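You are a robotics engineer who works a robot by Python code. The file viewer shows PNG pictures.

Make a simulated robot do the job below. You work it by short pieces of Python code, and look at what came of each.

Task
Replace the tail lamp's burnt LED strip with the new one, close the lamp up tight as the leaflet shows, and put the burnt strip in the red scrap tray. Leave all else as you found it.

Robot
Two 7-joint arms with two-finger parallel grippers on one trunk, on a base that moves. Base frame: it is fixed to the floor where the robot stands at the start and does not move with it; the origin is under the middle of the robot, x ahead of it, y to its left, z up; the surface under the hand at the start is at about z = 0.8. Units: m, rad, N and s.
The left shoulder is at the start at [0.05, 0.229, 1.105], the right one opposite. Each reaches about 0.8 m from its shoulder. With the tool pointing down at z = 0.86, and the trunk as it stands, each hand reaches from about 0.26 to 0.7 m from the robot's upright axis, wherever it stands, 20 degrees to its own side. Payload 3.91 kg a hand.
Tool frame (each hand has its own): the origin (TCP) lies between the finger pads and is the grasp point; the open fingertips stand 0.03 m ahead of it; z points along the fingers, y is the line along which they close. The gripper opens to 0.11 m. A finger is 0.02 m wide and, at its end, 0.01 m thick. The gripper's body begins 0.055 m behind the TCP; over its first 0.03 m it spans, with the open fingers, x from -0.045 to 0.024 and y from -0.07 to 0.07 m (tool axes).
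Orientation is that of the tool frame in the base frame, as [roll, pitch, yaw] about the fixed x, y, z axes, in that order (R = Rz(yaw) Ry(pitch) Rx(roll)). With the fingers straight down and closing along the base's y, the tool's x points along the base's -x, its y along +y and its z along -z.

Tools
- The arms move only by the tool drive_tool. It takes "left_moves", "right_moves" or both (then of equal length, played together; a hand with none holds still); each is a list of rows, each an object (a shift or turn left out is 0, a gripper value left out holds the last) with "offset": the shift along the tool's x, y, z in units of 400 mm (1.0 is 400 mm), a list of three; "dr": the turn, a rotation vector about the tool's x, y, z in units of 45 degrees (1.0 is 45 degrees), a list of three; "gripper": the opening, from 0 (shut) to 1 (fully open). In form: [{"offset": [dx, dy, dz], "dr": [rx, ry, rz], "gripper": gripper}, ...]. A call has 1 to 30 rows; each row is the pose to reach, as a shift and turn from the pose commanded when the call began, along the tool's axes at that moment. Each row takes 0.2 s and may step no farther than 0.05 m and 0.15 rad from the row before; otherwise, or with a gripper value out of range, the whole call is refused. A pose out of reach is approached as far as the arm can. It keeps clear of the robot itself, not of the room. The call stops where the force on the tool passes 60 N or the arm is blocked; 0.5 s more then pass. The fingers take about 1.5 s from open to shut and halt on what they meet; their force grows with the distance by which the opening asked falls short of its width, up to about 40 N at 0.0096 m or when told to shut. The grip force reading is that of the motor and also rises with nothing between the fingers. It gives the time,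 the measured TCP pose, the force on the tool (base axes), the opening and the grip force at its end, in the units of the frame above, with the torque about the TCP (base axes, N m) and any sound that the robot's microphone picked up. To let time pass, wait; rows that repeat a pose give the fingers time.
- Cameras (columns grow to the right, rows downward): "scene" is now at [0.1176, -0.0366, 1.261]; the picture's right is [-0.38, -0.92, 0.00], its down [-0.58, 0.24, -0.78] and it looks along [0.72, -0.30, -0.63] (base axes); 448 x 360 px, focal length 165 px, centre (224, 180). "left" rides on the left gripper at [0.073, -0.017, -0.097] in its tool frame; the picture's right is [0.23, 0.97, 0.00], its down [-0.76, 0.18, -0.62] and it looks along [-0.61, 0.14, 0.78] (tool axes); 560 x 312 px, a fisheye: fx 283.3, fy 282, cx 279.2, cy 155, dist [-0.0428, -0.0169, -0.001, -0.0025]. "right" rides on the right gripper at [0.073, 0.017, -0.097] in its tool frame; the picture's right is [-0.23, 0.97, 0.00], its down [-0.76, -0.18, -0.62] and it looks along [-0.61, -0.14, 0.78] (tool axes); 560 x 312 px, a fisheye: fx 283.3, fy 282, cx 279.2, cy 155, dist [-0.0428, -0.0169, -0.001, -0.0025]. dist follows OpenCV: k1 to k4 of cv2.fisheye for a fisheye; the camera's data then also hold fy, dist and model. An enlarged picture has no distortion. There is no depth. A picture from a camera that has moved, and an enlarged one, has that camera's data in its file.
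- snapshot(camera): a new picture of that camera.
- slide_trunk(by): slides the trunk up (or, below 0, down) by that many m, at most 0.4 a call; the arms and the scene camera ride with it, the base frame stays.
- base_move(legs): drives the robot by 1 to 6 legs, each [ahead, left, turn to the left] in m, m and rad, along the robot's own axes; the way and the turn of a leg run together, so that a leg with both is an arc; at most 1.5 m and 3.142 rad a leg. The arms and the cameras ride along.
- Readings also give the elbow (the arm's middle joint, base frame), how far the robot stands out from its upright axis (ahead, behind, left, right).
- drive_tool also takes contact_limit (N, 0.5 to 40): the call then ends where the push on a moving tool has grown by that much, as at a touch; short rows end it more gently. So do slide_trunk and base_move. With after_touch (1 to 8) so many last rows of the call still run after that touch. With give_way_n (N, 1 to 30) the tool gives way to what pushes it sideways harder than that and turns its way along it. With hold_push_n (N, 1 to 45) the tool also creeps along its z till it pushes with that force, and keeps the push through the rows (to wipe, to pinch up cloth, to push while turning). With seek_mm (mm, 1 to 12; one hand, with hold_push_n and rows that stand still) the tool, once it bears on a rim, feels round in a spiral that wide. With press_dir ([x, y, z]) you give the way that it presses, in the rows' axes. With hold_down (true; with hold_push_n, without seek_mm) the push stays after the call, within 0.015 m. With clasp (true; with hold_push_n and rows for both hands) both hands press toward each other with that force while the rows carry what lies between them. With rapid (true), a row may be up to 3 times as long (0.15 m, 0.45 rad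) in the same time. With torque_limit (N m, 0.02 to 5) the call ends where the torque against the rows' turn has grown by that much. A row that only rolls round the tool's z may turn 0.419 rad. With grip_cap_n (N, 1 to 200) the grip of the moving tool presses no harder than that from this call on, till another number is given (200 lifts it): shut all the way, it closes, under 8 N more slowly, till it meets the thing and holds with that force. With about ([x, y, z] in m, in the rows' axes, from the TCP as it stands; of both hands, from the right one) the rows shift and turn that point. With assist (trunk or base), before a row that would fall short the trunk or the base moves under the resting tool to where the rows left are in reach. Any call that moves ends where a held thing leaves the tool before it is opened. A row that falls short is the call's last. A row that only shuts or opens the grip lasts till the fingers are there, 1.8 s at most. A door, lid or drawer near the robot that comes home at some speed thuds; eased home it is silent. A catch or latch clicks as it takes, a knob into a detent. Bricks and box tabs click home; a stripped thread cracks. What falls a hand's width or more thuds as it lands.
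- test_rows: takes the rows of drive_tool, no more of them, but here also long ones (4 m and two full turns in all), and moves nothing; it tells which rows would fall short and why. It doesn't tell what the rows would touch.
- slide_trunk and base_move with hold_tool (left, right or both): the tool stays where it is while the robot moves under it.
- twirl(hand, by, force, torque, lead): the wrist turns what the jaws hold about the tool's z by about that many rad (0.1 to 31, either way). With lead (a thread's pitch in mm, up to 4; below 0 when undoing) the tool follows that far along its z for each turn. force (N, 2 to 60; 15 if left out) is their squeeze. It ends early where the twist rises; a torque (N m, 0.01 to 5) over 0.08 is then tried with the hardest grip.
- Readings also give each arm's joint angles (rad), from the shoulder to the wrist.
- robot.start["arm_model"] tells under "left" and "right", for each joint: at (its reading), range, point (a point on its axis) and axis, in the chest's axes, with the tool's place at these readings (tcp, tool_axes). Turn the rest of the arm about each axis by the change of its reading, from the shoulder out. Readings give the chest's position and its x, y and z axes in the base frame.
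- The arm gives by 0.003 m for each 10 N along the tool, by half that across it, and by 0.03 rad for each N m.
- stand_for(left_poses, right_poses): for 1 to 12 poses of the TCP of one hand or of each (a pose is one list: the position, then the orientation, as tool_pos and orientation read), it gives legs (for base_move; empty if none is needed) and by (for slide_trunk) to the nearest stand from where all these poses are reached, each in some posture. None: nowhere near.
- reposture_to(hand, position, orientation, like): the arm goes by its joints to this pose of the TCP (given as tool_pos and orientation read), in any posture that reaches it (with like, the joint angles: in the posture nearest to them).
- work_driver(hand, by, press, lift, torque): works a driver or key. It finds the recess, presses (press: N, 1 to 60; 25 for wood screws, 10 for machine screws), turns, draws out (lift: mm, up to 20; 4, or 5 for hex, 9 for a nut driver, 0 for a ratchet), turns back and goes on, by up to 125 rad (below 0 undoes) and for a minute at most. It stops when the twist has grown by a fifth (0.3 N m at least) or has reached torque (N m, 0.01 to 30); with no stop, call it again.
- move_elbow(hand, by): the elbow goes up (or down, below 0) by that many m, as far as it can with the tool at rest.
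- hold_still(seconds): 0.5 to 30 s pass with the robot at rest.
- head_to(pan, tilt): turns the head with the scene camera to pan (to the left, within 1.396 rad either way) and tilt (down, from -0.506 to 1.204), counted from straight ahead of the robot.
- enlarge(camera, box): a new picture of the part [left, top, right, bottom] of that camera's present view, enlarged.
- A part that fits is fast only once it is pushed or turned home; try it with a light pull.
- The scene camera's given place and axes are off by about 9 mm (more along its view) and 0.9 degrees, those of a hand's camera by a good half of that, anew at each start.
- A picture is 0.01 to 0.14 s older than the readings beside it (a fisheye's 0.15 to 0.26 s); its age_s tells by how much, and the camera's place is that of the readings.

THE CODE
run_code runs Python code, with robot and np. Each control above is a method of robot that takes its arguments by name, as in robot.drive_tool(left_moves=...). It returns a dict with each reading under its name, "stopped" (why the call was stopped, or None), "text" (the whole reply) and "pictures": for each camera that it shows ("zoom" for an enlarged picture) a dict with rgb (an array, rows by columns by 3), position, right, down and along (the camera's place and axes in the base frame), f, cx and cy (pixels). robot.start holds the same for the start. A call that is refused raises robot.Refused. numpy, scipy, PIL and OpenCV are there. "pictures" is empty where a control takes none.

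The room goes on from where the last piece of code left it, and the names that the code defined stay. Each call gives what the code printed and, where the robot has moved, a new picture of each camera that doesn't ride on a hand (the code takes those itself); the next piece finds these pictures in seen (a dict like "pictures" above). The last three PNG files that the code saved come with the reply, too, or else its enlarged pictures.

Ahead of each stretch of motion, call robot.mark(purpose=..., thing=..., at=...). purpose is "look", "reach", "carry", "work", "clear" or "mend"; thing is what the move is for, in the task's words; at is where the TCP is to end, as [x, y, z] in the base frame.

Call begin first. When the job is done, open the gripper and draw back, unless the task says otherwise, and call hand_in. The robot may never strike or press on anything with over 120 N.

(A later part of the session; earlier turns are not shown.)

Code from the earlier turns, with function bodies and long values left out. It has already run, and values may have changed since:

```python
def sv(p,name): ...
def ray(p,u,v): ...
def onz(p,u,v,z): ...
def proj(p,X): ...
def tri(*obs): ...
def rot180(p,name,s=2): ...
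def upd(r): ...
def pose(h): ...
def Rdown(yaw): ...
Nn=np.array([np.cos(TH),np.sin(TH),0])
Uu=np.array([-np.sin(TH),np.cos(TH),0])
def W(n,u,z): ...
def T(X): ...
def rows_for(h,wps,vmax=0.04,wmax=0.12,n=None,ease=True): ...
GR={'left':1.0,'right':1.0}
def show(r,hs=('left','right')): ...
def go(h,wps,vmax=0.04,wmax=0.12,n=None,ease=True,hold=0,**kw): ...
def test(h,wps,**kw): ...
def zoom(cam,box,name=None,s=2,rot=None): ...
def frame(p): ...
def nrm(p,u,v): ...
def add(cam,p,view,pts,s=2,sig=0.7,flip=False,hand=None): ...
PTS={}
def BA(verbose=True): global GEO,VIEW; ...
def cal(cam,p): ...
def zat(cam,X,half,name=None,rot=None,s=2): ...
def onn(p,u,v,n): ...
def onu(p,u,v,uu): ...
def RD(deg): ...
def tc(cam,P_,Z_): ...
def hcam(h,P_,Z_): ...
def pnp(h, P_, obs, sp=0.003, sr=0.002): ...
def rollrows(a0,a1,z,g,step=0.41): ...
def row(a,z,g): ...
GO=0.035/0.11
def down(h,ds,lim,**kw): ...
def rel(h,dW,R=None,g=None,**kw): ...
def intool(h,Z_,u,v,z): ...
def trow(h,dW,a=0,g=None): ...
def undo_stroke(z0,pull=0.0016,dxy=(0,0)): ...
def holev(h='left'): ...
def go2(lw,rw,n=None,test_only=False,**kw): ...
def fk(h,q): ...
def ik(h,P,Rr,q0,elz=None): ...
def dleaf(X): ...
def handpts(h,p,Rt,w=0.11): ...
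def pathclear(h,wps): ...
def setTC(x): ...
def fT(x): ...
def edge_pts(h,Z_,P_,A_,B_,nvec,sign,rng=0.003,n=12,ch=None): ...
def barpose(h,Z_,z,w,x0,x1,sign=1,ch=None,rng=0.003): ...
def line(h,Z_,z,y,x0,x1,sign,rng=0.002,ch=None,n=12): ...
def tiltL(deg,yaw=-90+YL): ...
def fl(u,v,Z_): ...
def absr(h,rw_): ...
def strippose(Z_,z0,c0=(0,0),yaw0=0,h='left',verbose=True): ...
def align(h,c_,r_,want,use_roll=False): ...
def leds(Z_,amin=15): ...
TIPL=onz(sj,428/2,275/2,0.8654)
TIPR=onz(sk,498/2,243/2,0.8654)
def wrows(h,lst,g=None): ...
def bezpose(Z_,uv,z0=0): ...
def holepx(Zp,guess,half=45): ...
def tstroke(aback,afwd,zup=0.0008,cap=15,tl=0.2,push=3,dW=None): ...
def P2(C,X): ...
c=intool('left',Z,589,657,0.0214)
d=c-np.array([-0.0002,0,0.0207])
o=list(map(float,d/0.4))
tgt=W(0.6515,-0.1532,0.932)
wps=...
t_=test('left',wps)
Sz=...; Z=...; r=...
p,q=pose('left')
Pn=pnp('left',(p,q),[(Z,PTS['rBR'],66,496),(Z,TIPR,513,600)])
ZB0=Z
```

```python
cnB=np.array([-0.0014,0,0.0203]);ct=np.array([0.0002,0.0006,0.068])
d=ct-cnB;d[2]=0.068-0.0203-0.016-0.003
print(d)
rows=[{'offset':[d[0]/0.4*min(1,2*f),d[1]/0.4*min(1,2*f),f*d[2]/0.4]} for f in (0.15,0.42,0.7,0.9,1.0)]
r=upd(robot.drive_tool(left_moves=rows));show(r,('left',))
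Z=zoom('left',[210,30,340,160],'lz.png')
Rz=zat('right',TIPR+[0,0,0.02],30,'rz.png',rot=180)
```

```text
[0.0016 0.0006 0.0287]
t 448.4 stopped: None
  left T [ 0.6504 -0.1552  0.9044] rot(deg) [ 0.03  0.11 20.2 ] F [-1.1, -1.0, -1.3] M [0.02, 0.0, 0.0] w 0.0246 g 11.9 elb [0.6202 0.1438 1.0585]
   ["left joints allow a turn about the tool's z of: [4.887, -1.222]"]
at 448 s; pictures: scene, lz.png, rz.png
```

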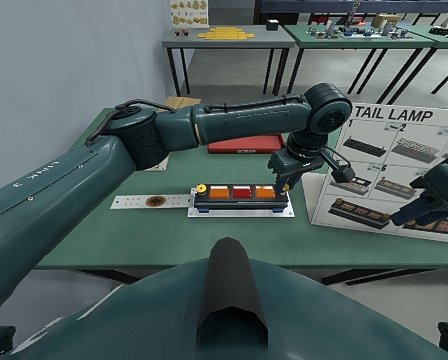

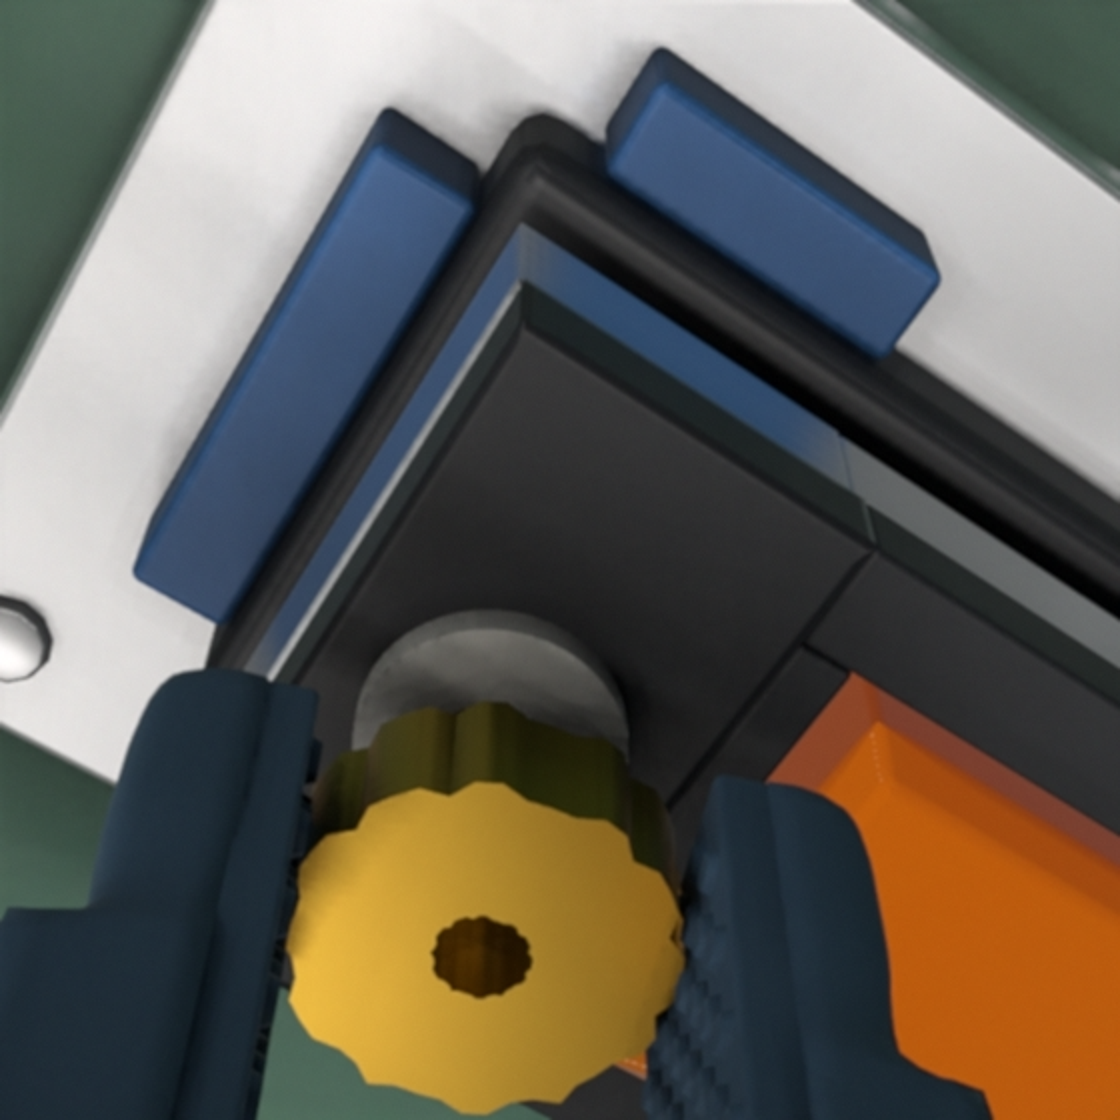

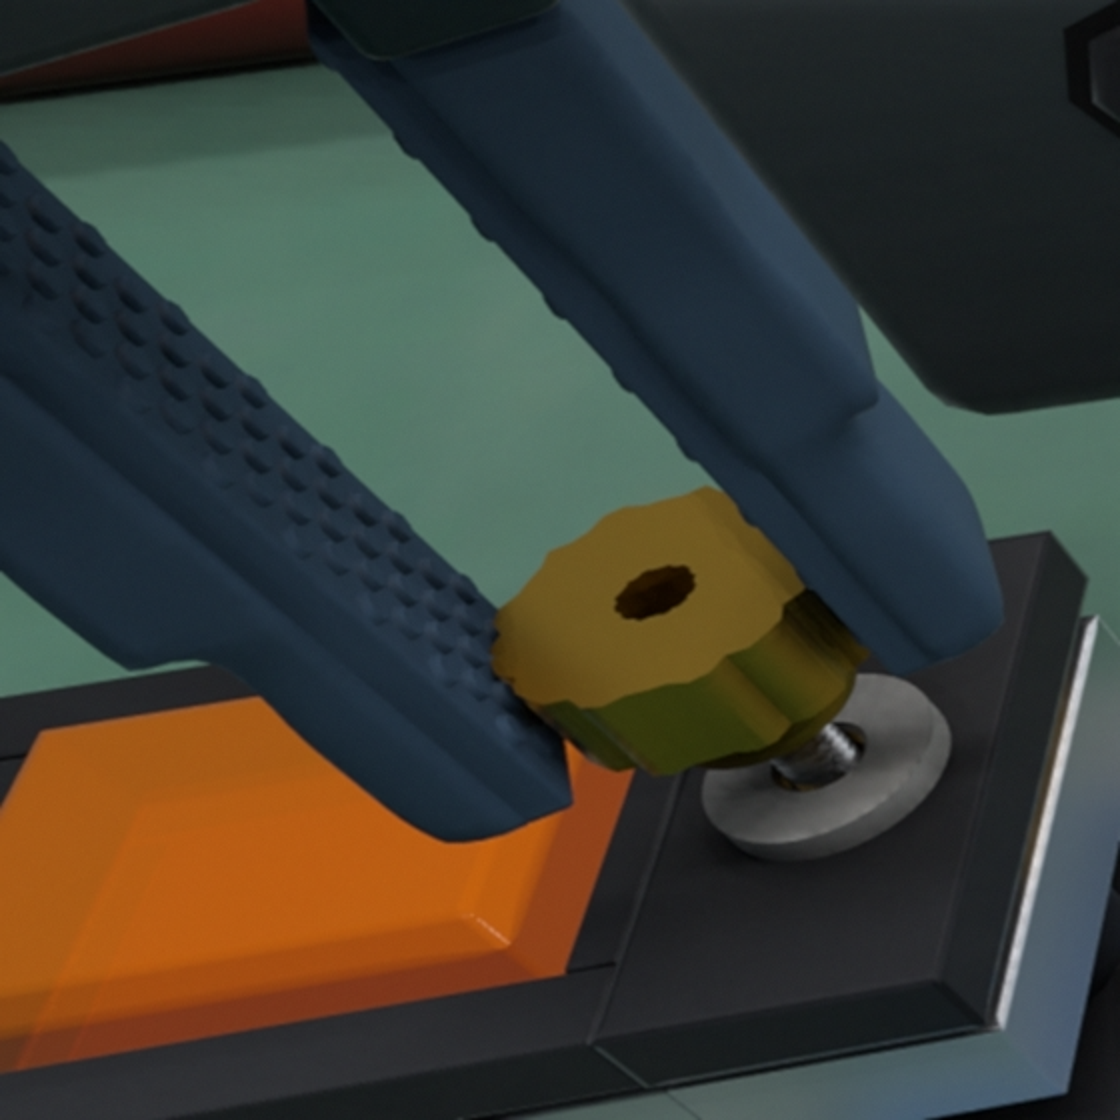

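```python
p,q=pose('left')
H0=hcam('left',(Pn[0],Pn[1]),ZB0)
cFR=onz(H0,541/2,162/2,0.8555);cJ=onz(H0,849/2,371/2,0.8555);tipB=onz(H0,513/2,600/2,0.8654)
P1=pnp('left',(p,q),[(Z,cFR,526,326),(Z,cJ,875,546),(Z,PTS['rBR'],4,639)]);print(T(P1[0]))
print('nut',T(P1[0]+P1[1].apply(cnB)),'tip',T(tipB))
Cr=cal('right',Rz)
t_r=onz(Cr,(1120-773)/2,(1120-714)/2,0.8654)
for z in (-0.001,0,0.001): print('right cam: nut - tip',np.round(T(onz(Cr,(1120-655)/2,(1120-592)/2,P1[0][2]-0.0203+z))-T(t_r),4))
print('dir of right cam',T(np.array(Cr['position'])))
```

```text
pnp d(T) [0.0008 0.001  0.0005] rot [ 0.0016 -0.0004  0.001 ] res [-0.9 -1.5  0.1  1.2  1.1  0.6]
[ 0.6512 -0.1541  0.9049]
nut [ 0.6525 -0.1536  0.8846] tip [ 0.6529 -0.153   0.8654]
right cam: nut - tip [-0.0001 -0.0003  0.0182]
right cam: nut - tip [-0.0011 -0.0012  0.0192]
right cam: nut - tip [-0.0021 -0.002   0.0202]
dir of right cam [ 0.4561 -0.314   1.0761]
at 448 s; pictures: none, as the robot has not moved
```

```python
dl=0.0005*Nn+0.0006*Uu
rows=[trow('left',dl+np.array([0,0,-z])) for z in (0.0015,0.003,0.0045,0.0058,0.0068,0.0076)]
r=upd(robot.drive_tool(left_moves=rows,contact_limit=3));show(r,('left',));print(holev())
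Z=zoom('left',[210,30,340,160],'lz.png')
Rz=zat('right',TIPR+[0,0,0.02],30,'rz.png',rot=180)
```

```text
t 450.0 stopped: stopped in row 6 (left hand): the force on the tool changed by as much as was asked; the commanded pose now lies on the row's line, as far along as the tool got
  left T [ 0.6521 -0.1529  0.8986] rot(deg) [ 0.03  0.11 20.2 ] F [-0.1, -0.4, -0.1] M [0.01, -0.02, 0.0] w 0.0244 g 11.8 elb [0.6195 0.1445 1.0576]
   ["left joints allow a turn about the tool's z of: [4.887, -1.222]", "stopped in row 6 (left hand): the force on the tool changed by as much as was asked; the commanded pose now lies on the row's line, as far along as the tool got"]
(array([565., 685.]), np.int32(2366))
at 450 s; pictures: scene, lz.png, rz.png
```

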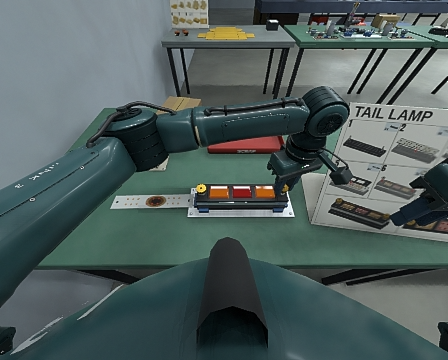

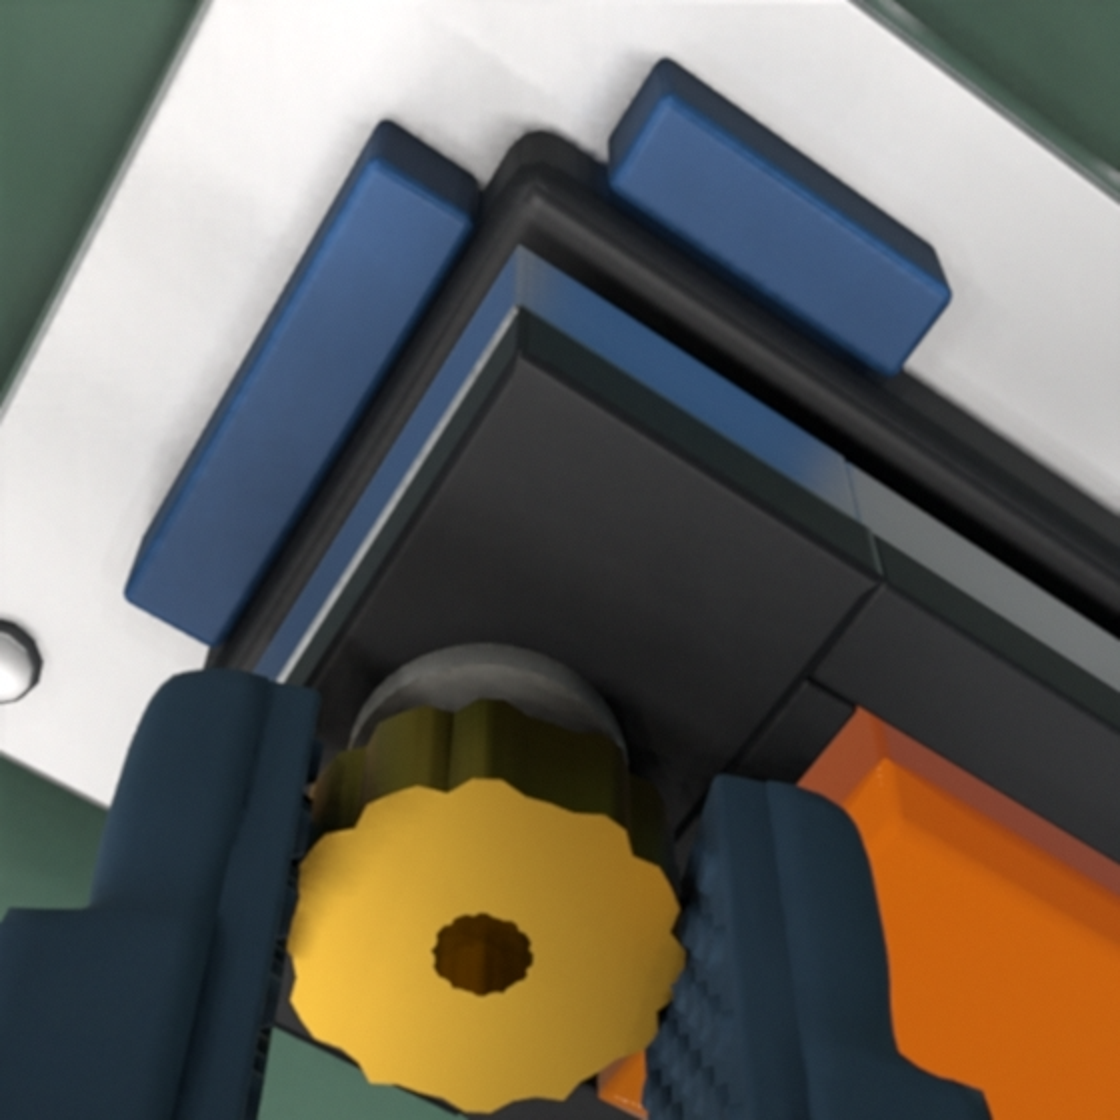

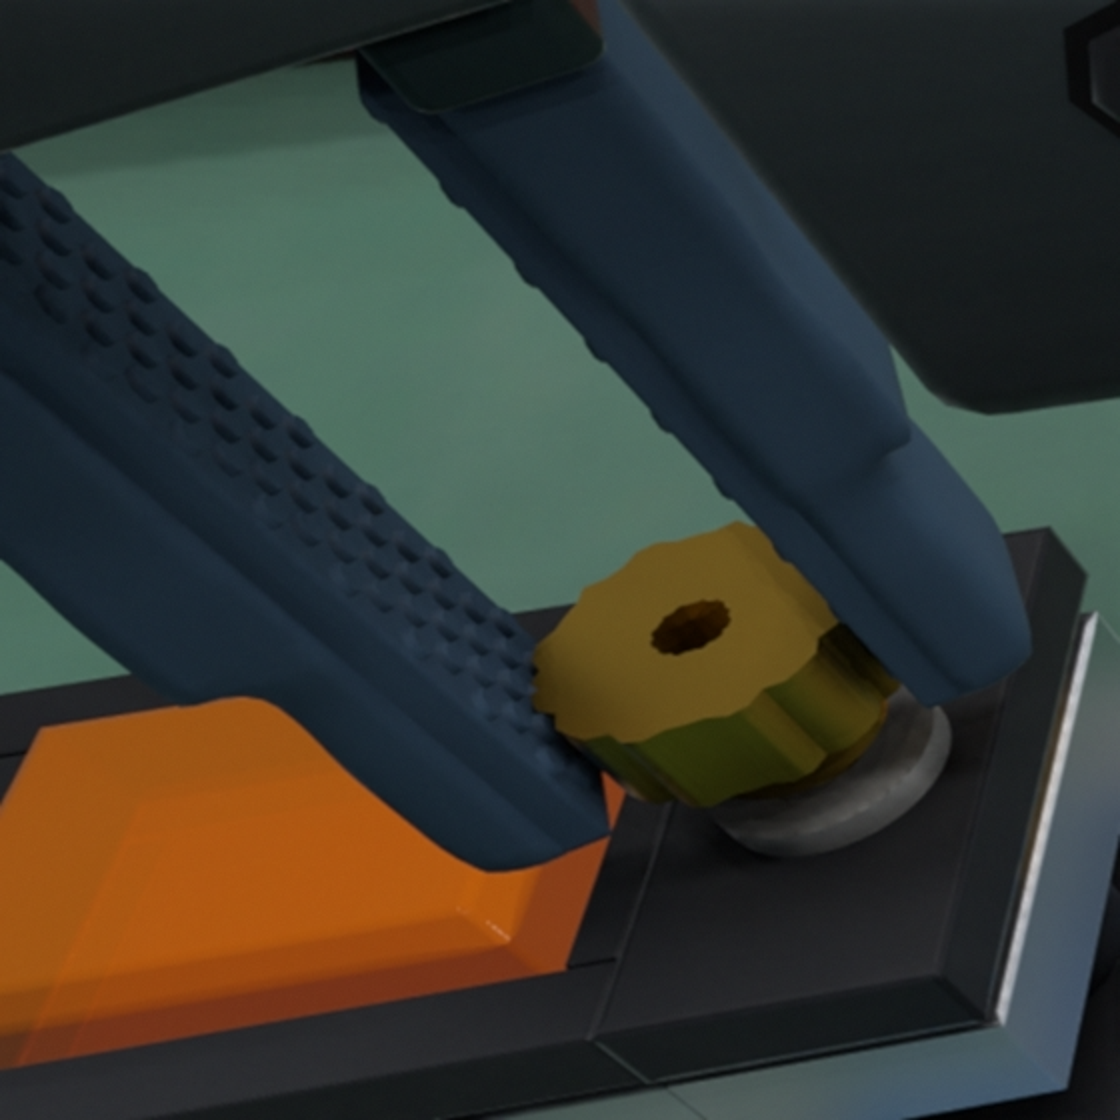

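```python
robot.mark(purpose='work',thing='right thumb nut',at=list(map(float,W(0.6528,-0.153,0.8955))))
a=np.radians(168)
rows=rollrows(0,a,0,0.0,step=0.148)+[row(a,0,0.0)]
r=upd(robot.drive_tool(left_moves=rows,hold_push_n=3,torque_limit=0.25,about=[-0.0012,0,0]));show(r,('left',))
Z=zoom('left',[210,73,320,183],'lz.png');print(holev())
Rz=zat('right',TIPR+[0,0,0.02],30,'rz.png',rot=180)
```

```text
t 454.4 stopped: None
  left T [ 0.6533 -0.151   0.898 ] rot(deg) [  -0.38   -0.21 -147.57] F [0.9, -0.9, 2.0] M [0.05, -0.03, 0.0] w 0.0236 g 12.0 elb [0.623  0.147  1.0681]
   ["left joints allow a turn about the tool's z of: [1.92, -4.189]"]
(array([551., 696.]), np.int32(1744))
at 454 s; pictures: scene, lz.png, rz.png
```

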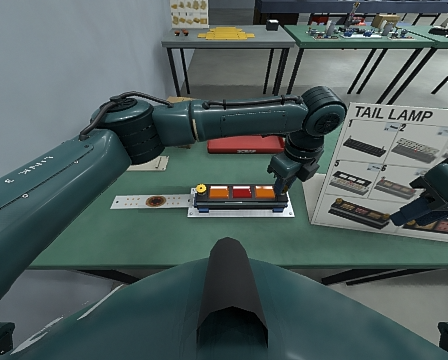

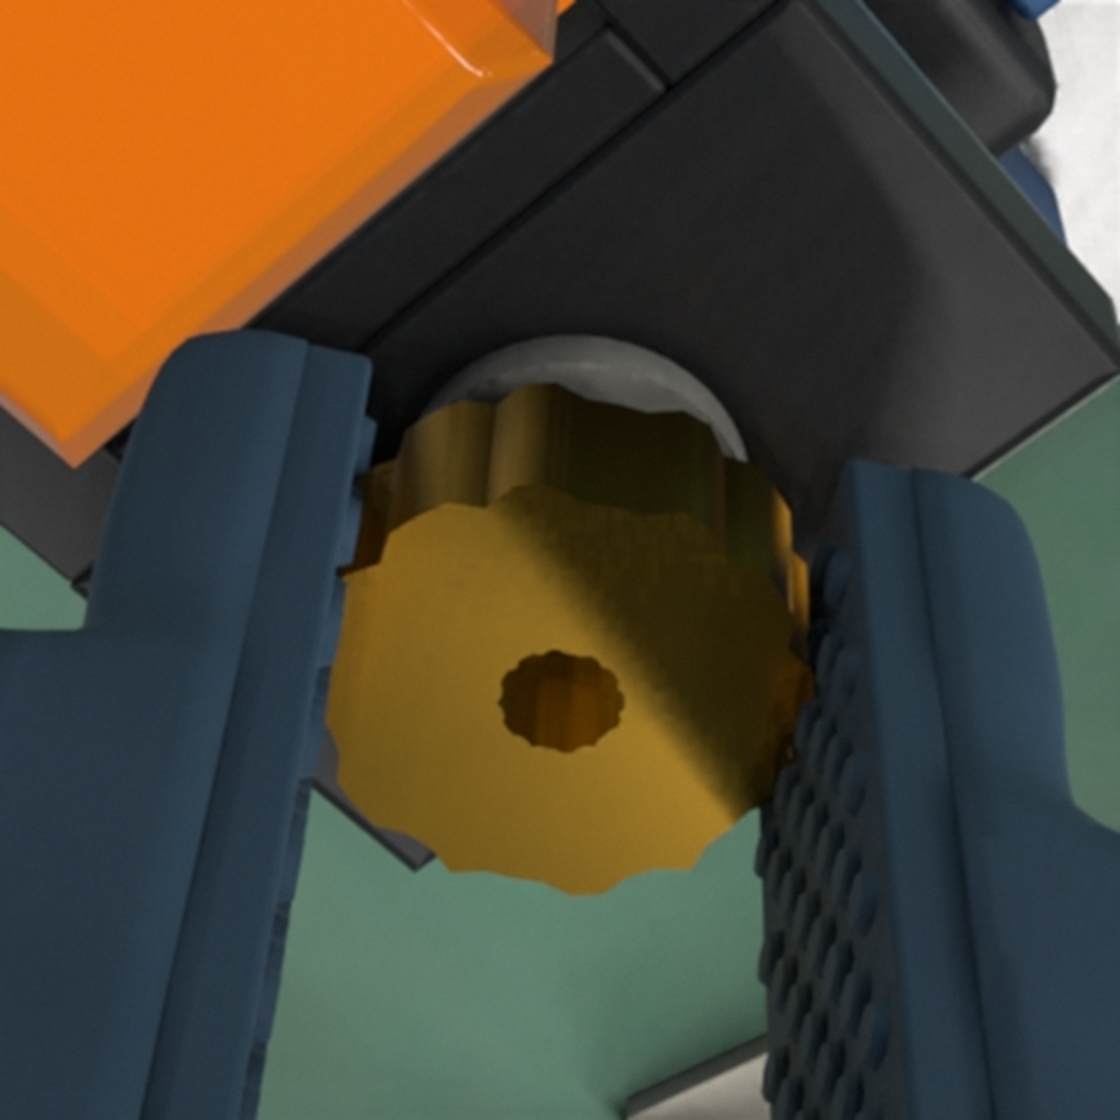

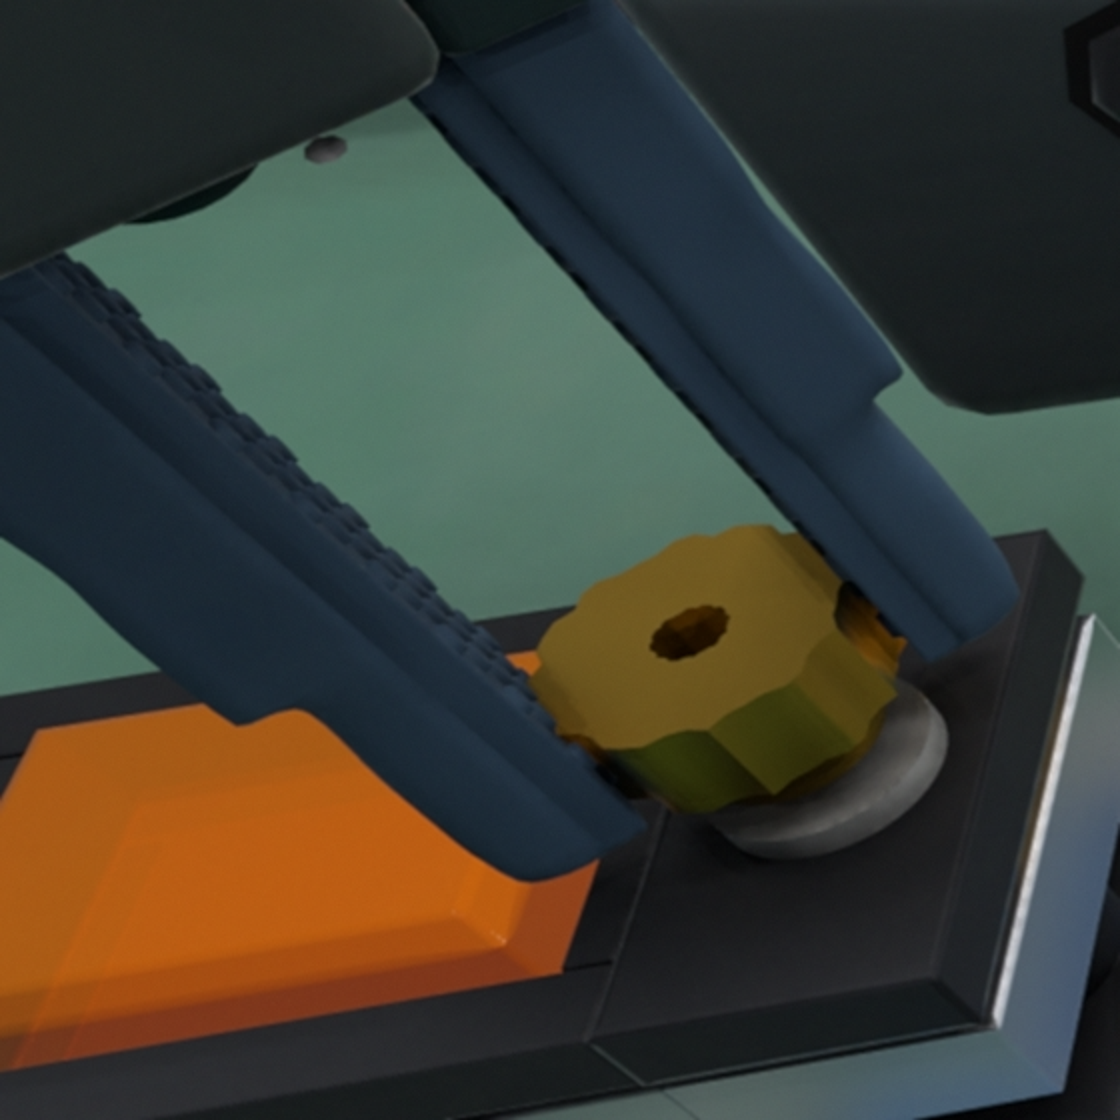

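```python
p,q=pose('left')
dW=q.apply([-0.0015,0,0])
r=tstroke(168,168,zup=0.0011,dW=dW)
for i in range(2):
    if r['stopped'] is None: r=tstroke(168,168,zup=0.0007)
Z=zoom('left',[210,73,320,183],'lz.png')
Rz=zat('right',TIPR+[0,0,0.02],30,'rz.png',rot=180)
```

```text
t 458.5 stopped: None
  left T [ 0.6524 -0.1512  0.8978] rot(deg) [-0.16  0.53 20.49] F [-0.1, 0.1, -0.7] M [0.0, -0.01, -0.02] w 0.0248 g 12.5 elb [0.6172 0.1461 1.0472]
   ["left joints allow a turn about the tool's z of: [4.887, -1.222]"]
   hole (array([569., 668.]), np.int32(2403))
t 460.7 stopped: None
  left T [ 0.6528 -0.1521  0.8968] rot(deg) [  -0.46    0.04 -147.86] F [-0.3, 0.6, 2.4] M [-0.01, 0.01, 0.04] w 0.0248 g 11.9 elb [0.6213 0.1466 1.0675]
   ["left joints allow a turn about the tool's z of: [1.92, -4.189]"]
t 464.6 stopped: None
  left T [ 0.6524 -0.1521  0.8965] rot(deg) [ 0.01  0.46 20.32] F [-0.2, -0.5, -0.3] M [-0.02, -0.03, -0.02] w 0.0252 g 11.7 elb [0.6155 0.1431 1.0432]
   ["left joints allow a turn about the tool's z of: [4.887, -1.222]"]
   hole (array([569., 672.]), np.int32(2402))
t 467.0 stopped: None
  left T [ 0.6518 -0.1512  0.8967] rot(deg) [  -0.3    -0.28 -147.86] F [1.2, 1.1, 2.4] M [-0.02, -0.03, 0.01] w 0.0252 g 12.1 elb [0.619  0.1467 1.0664]
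   ["left joints allow a turn about the tool's z of: [1.92, -4.189]"]
t 471.1 stopped: None
  left T [ 0.6517 -0.151   0.8966] rot(deg) [-0.13  0.19 20.49] F [0.3, -0.1, 0.2] M [-0.02, 0.01, -0.03] w 0.0247 g 11.5 elb [0.6116 0.1432 1.0382]
   ["left joints allow a turn about the tool's z of: [4.887, -1.222]"]
   hole (array([569., 673.]), np.int32(2420))
t 473.5 stopped: None
  left T [ 0.6513 -0.1523  0.8958] rot(deg) [  -0.54   -0.04 -147.91] F [0.7, 0.5, 2.2] M [0.0, 0.0, -0.03] w 0.0247 g 11.6 elb [0.6178 0.1469 1.0636]
   ["left joints allow a turn about the tool's z of: [1.92, -4.189]"]
at 474 s; pictures: scene, lz.png, rz.png
```

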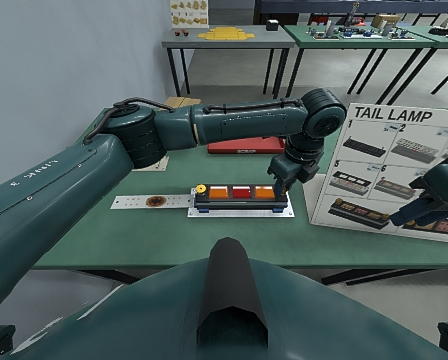

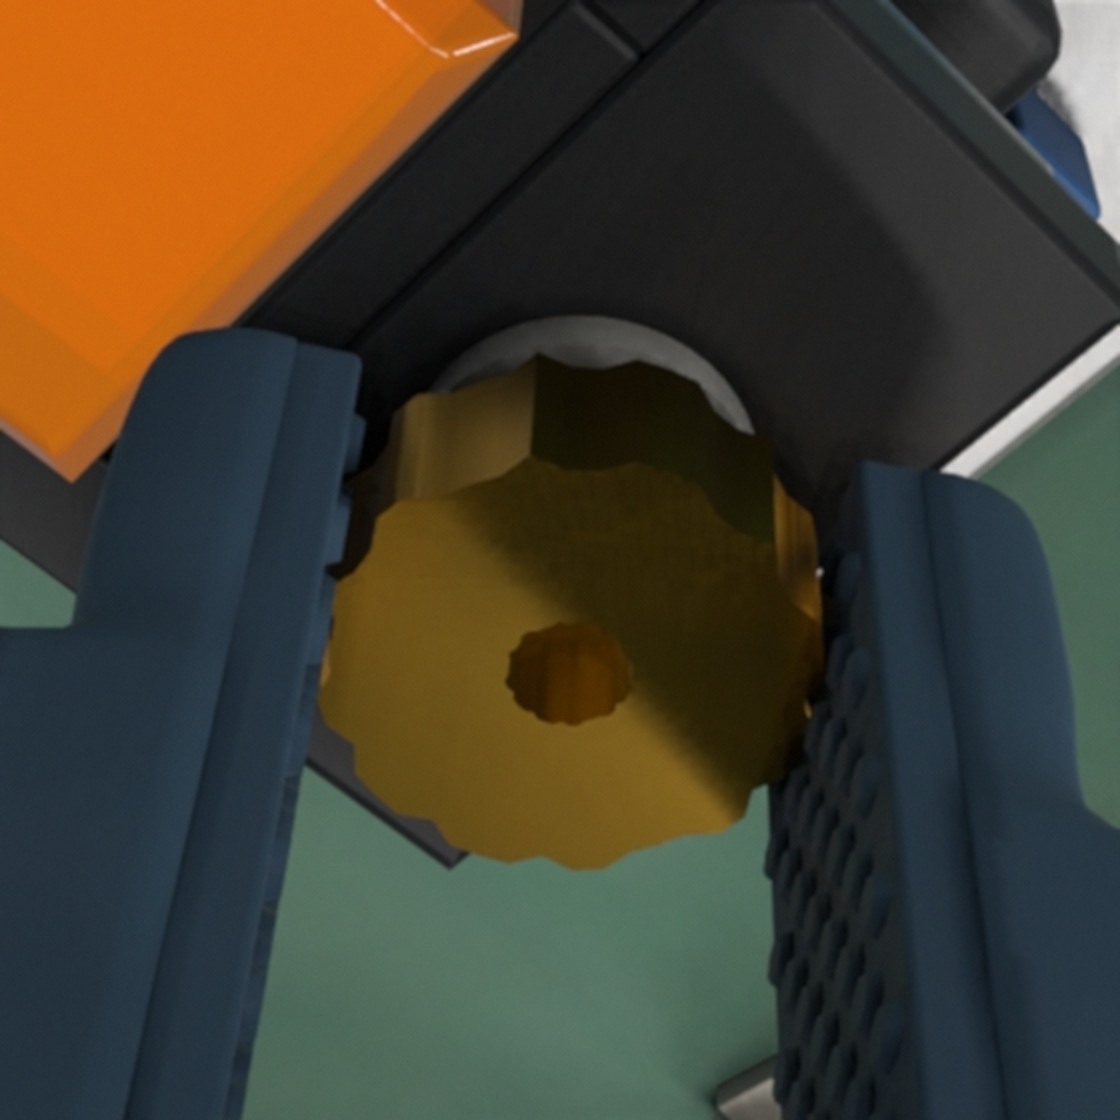

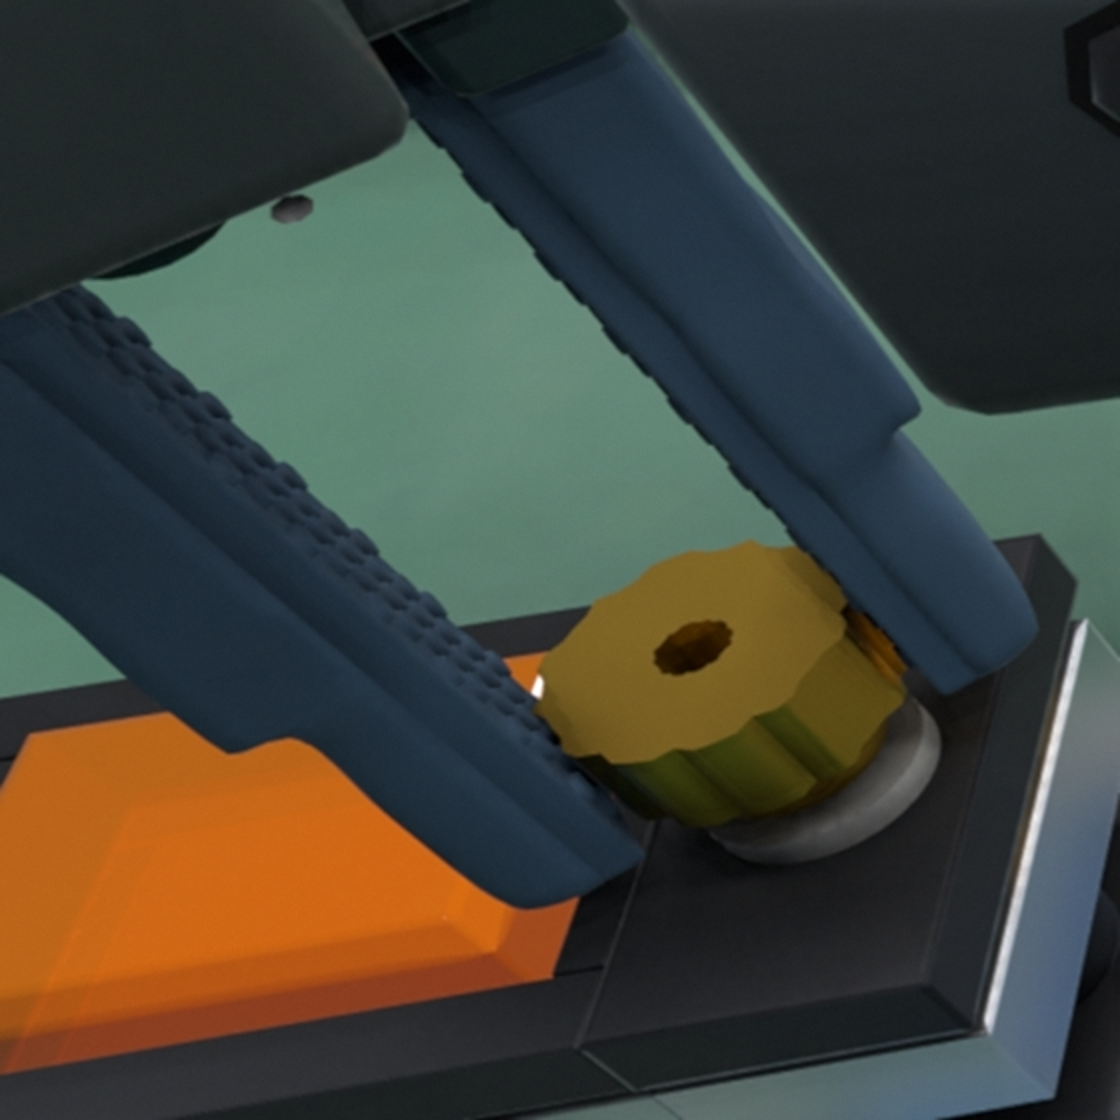

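```python
for i in range(3):
    r=tstroke(168,168,zup=0.0009,tl=0.15)
    if r['stopped'] is not None: break
Z=zoom('left',[210,73,320,183],'lz.png')
Rz=zat('right',TIPR+[0,0,0.02],30,'rz.png',rot=180)
Rl=zat('right',TIPL+[0,0,0.008],28,'rl.png',rot=180)
```

```text
t 477.6 stopped: None
  left T [ 0.651  -0.1524  0.8957] rot(deg) [-0.2   0.13 20.26] F [0.5, -0.3, 0.0] M [0.0, -0.01, 0.02] w 0.0237 g 11.5 elb [0.6152 0.1432 1.0411]
   ["left joints allow a turn about the tool's z of: [4.887, -1.222]"]
   hole (array([568., 677.]), np.int32(2416))
t 480.0 stopped: None
  left T [ 0.6528 -0.1519  0.896 ] rot(deg) [  -0.54    0.19 -148.09] F [1.0, 0.6, 3.3] M [0.06, 0.01, -0.02] w 0.0236 g 11.8 elb [0.6193 0.1471 1.0613]
   ["left joints allow a turn about the tool's z of: [1.92, -4.189]"]
t 484.1 stopped: None
  left T [ 0.6518 -0.1517  0.8939] rot(deg) [-0.01  0.23 20.32] F [0.3, -0.4, 0.2] M [-0.01, -0.01, -0.01] w 0.0251 g 11.8 elb [0.6171 0.1453 1.041 ]
   ["left joints allow a turn about the tool's z of: [4.887, -1.222]"]
   hole (array([567., 690.]), np.int32(2419))
t 486.5 stopped: None
  left T [ 0.6531 -0.1521  0.8946] rot(deg) [  -0.23   -0.28 -147.86] F [2.7, -0.6, 1.9] M [0.04, -0.02, -0.03] w 0.025 g 12.1 elb [0.62   0.1486 1.0627]
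   ["left joints allow a turn about the tool's z of: [1.92, -4.189]"]
t 490.2 stopped: None
  left T [ 0.6524 -0.1525  0.8935] rot(deg) [-0.02  0.12 20.6 ] F [0.6, 0.4, 2.8] M [0.04, 0.05, 0.07] w 0.0254 g 11.0 elb [0.6147 0.1424 1.037 ]
   ["left joints allow a turn about the tool's z of: [4.887, -1.222]"]
   hole (array([565., 697.]), np.int32(2406))
t 492.4 stopped: None
  left T [ 0.6519 -0.1523  0.8932] rot(deg) [  -0.23    0.12 -147.86] F [1.7, 1.4, 3.4] M [-0.02, -0.03, 0.0] w 0.0251 g 11.9 elb [0.6194 0.145  1.0598]
   ["left joints allow a turn about the tool's z of: [1.92, -4.189]"]
at 492 s; pictures: scene, lz.png, rz.png, rl.png
```

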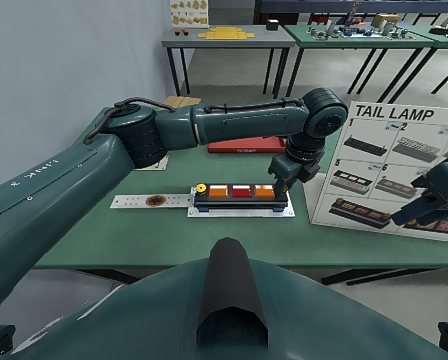

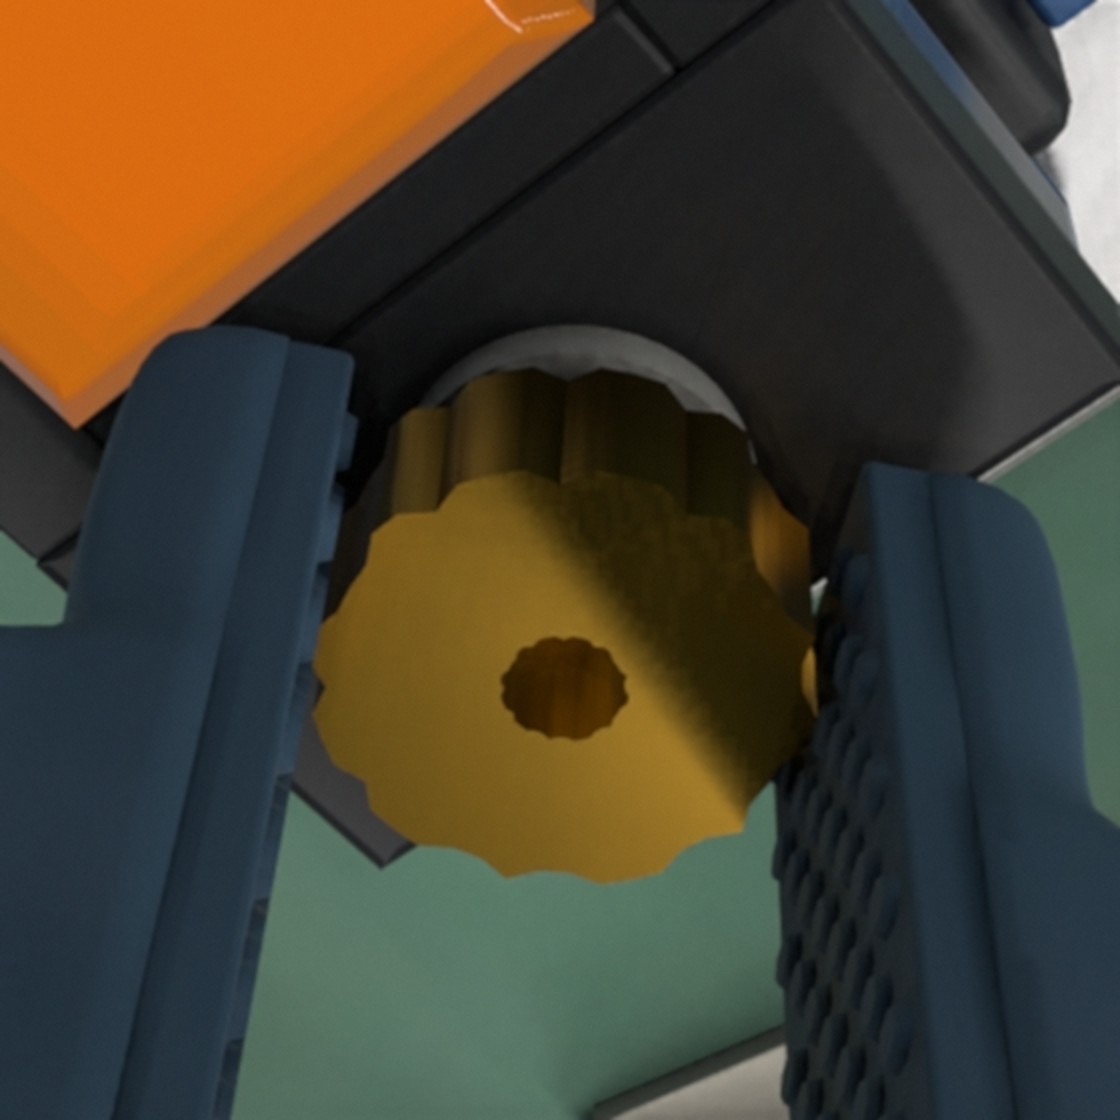

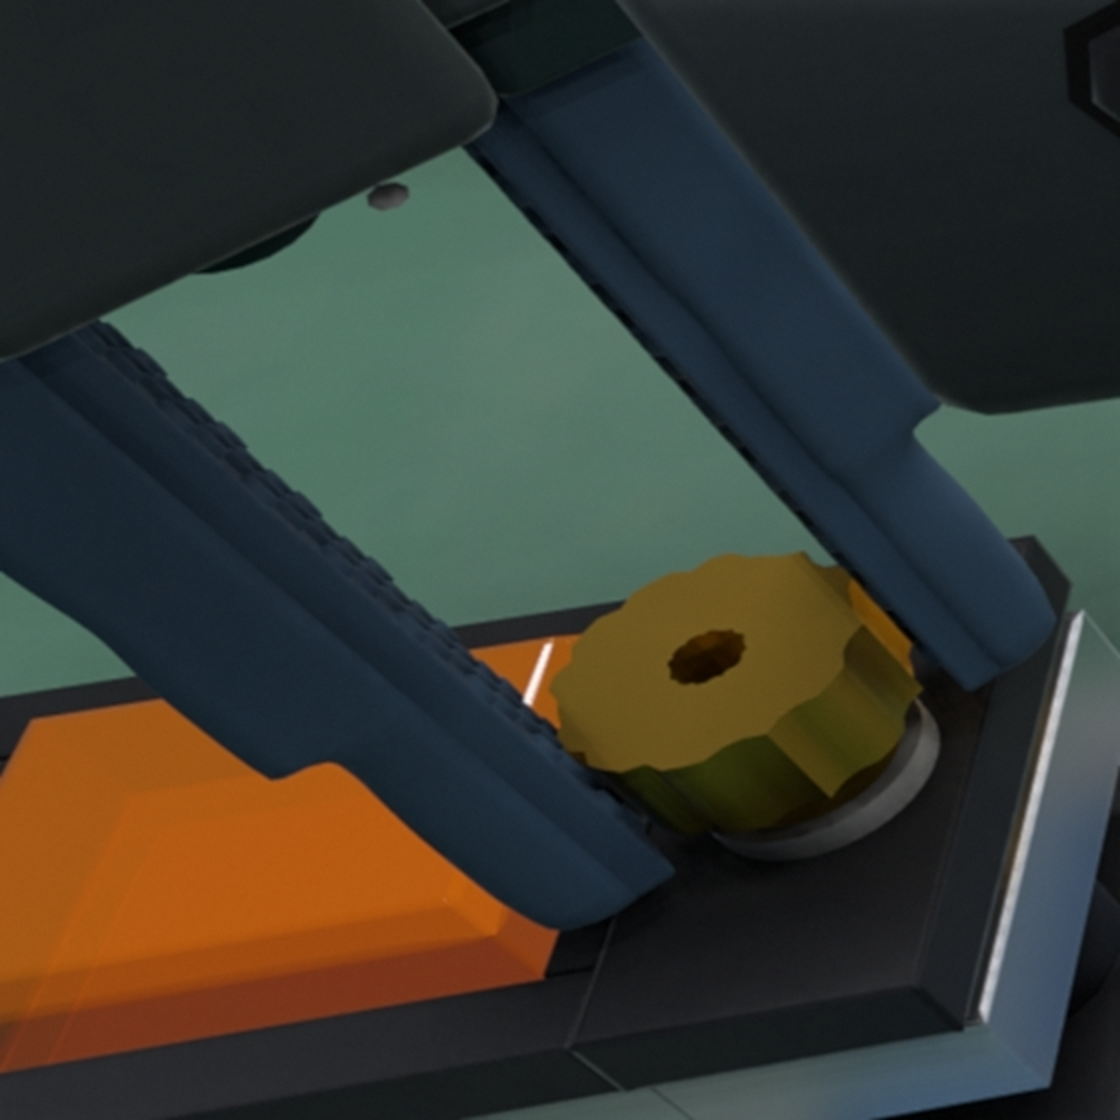

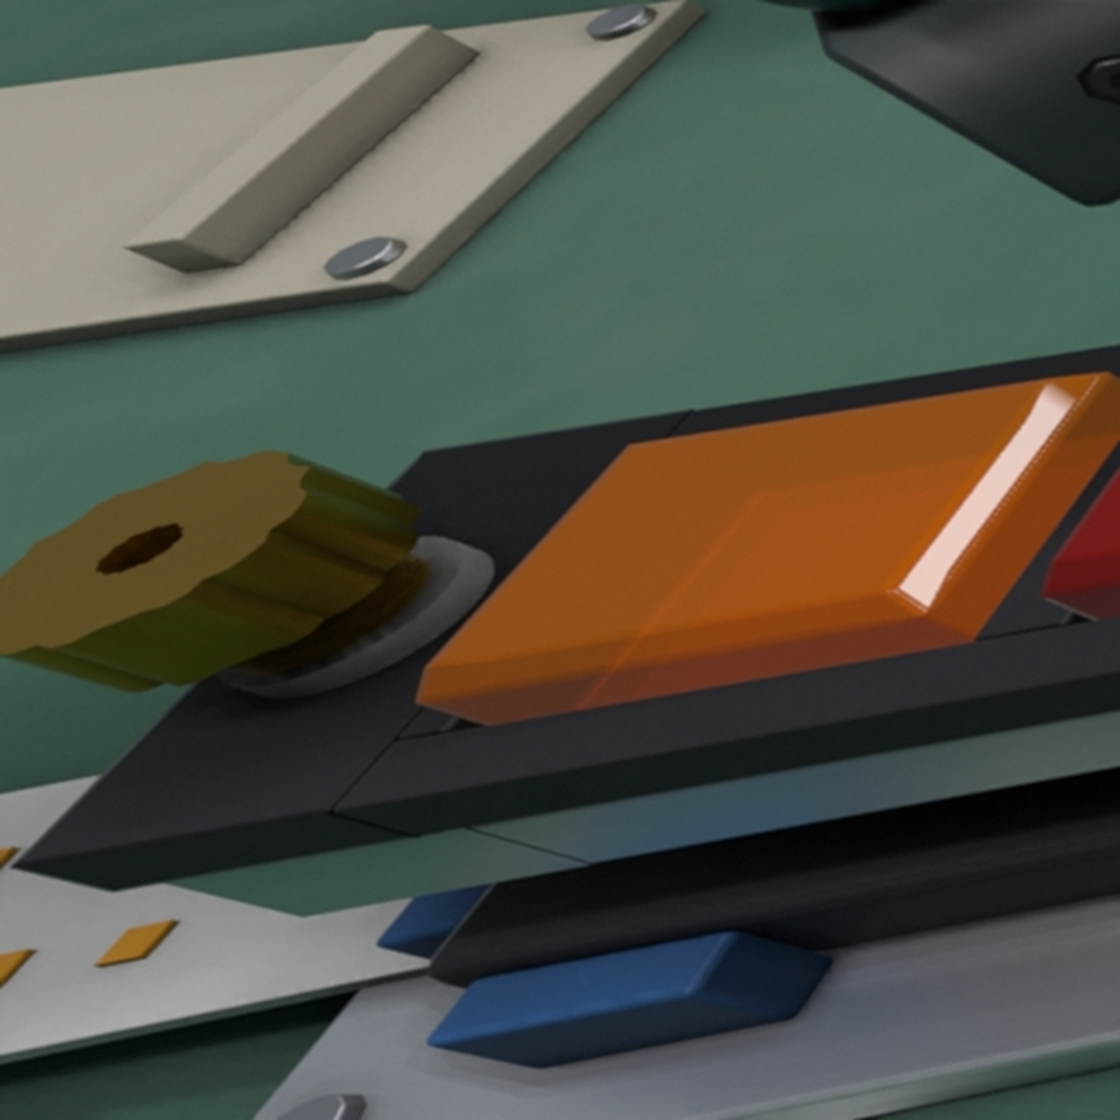

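```python
def regrip(aback,zup,cap,dW=None):
    ab=np.radians(aback)
    rows=[row(0,0,GO),row(0,-zup,GO)]+rollrows(0,-ab,-zup,GO)+[row(-ab,-zup,0.0)]
    if dW is not None:
        o=pose('left')[1].inv().apply(dW)/0.4
        for rw in rows[1:]: rw['offset'][0]=float(o[0]);rw['offset'][1]=float(o[1])
    r=upd(robot.drive_tool(left_moves=rows,grip_cap_n=cap));show(r,('left',));print('   hole',holev());return r
def tighten(afwd,tl,step=0.16,push=3):
    af=np.radians(afwd)
    r=upd(robot.drive_tool(left_moves=rollrows(0,af,0,0.0,step=step)+[row(af,0,0.0)],hold_push_n=push,torque_limit=tl));show(r,('left',));return r
regrip(168,0.0028,200)
Z0=zoom('left',[210,73,320,183],'lz0.png')
r=tighten(168,0.35)
Z=zoom('left',[210,73,320,183],'lz.png')
zoom('right',[420,90,560,220],'rall.png',rot=180)
```

```text
t 495.9 stopped: None
  left T [ 0.6511 -0.1521  0.8955] rot(deg) [-0.01  0.17 20.43] F [1.1, 1.1, 0.5] M [-0.01, 0.03, 0.05] w 0.0229 g 39.4 elb [0.6196 0.1421 1.0478]
   ["left joints allow a turn about the tool's z of: [4.887, -1.222]"]
   hole (array([568., 672.]), np.int32(2377))
t 500.1 stopped: None
  left T [ 0.6533 -0.1525  0.8937] rot(deg) [  -0.15   -0.13 -147.68] F [2.2, -1.7, 3.2] M [0.07, 0.02, 0.05] w 0.0228 g 40.2 elb [0.6202 0.1501 1.0634]
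   ["left joints allow a turn about the tool's z of: [1.92, -4.189]"]
at 500 s; pictures: scene, lz0.png, lz.png, rall.png
```

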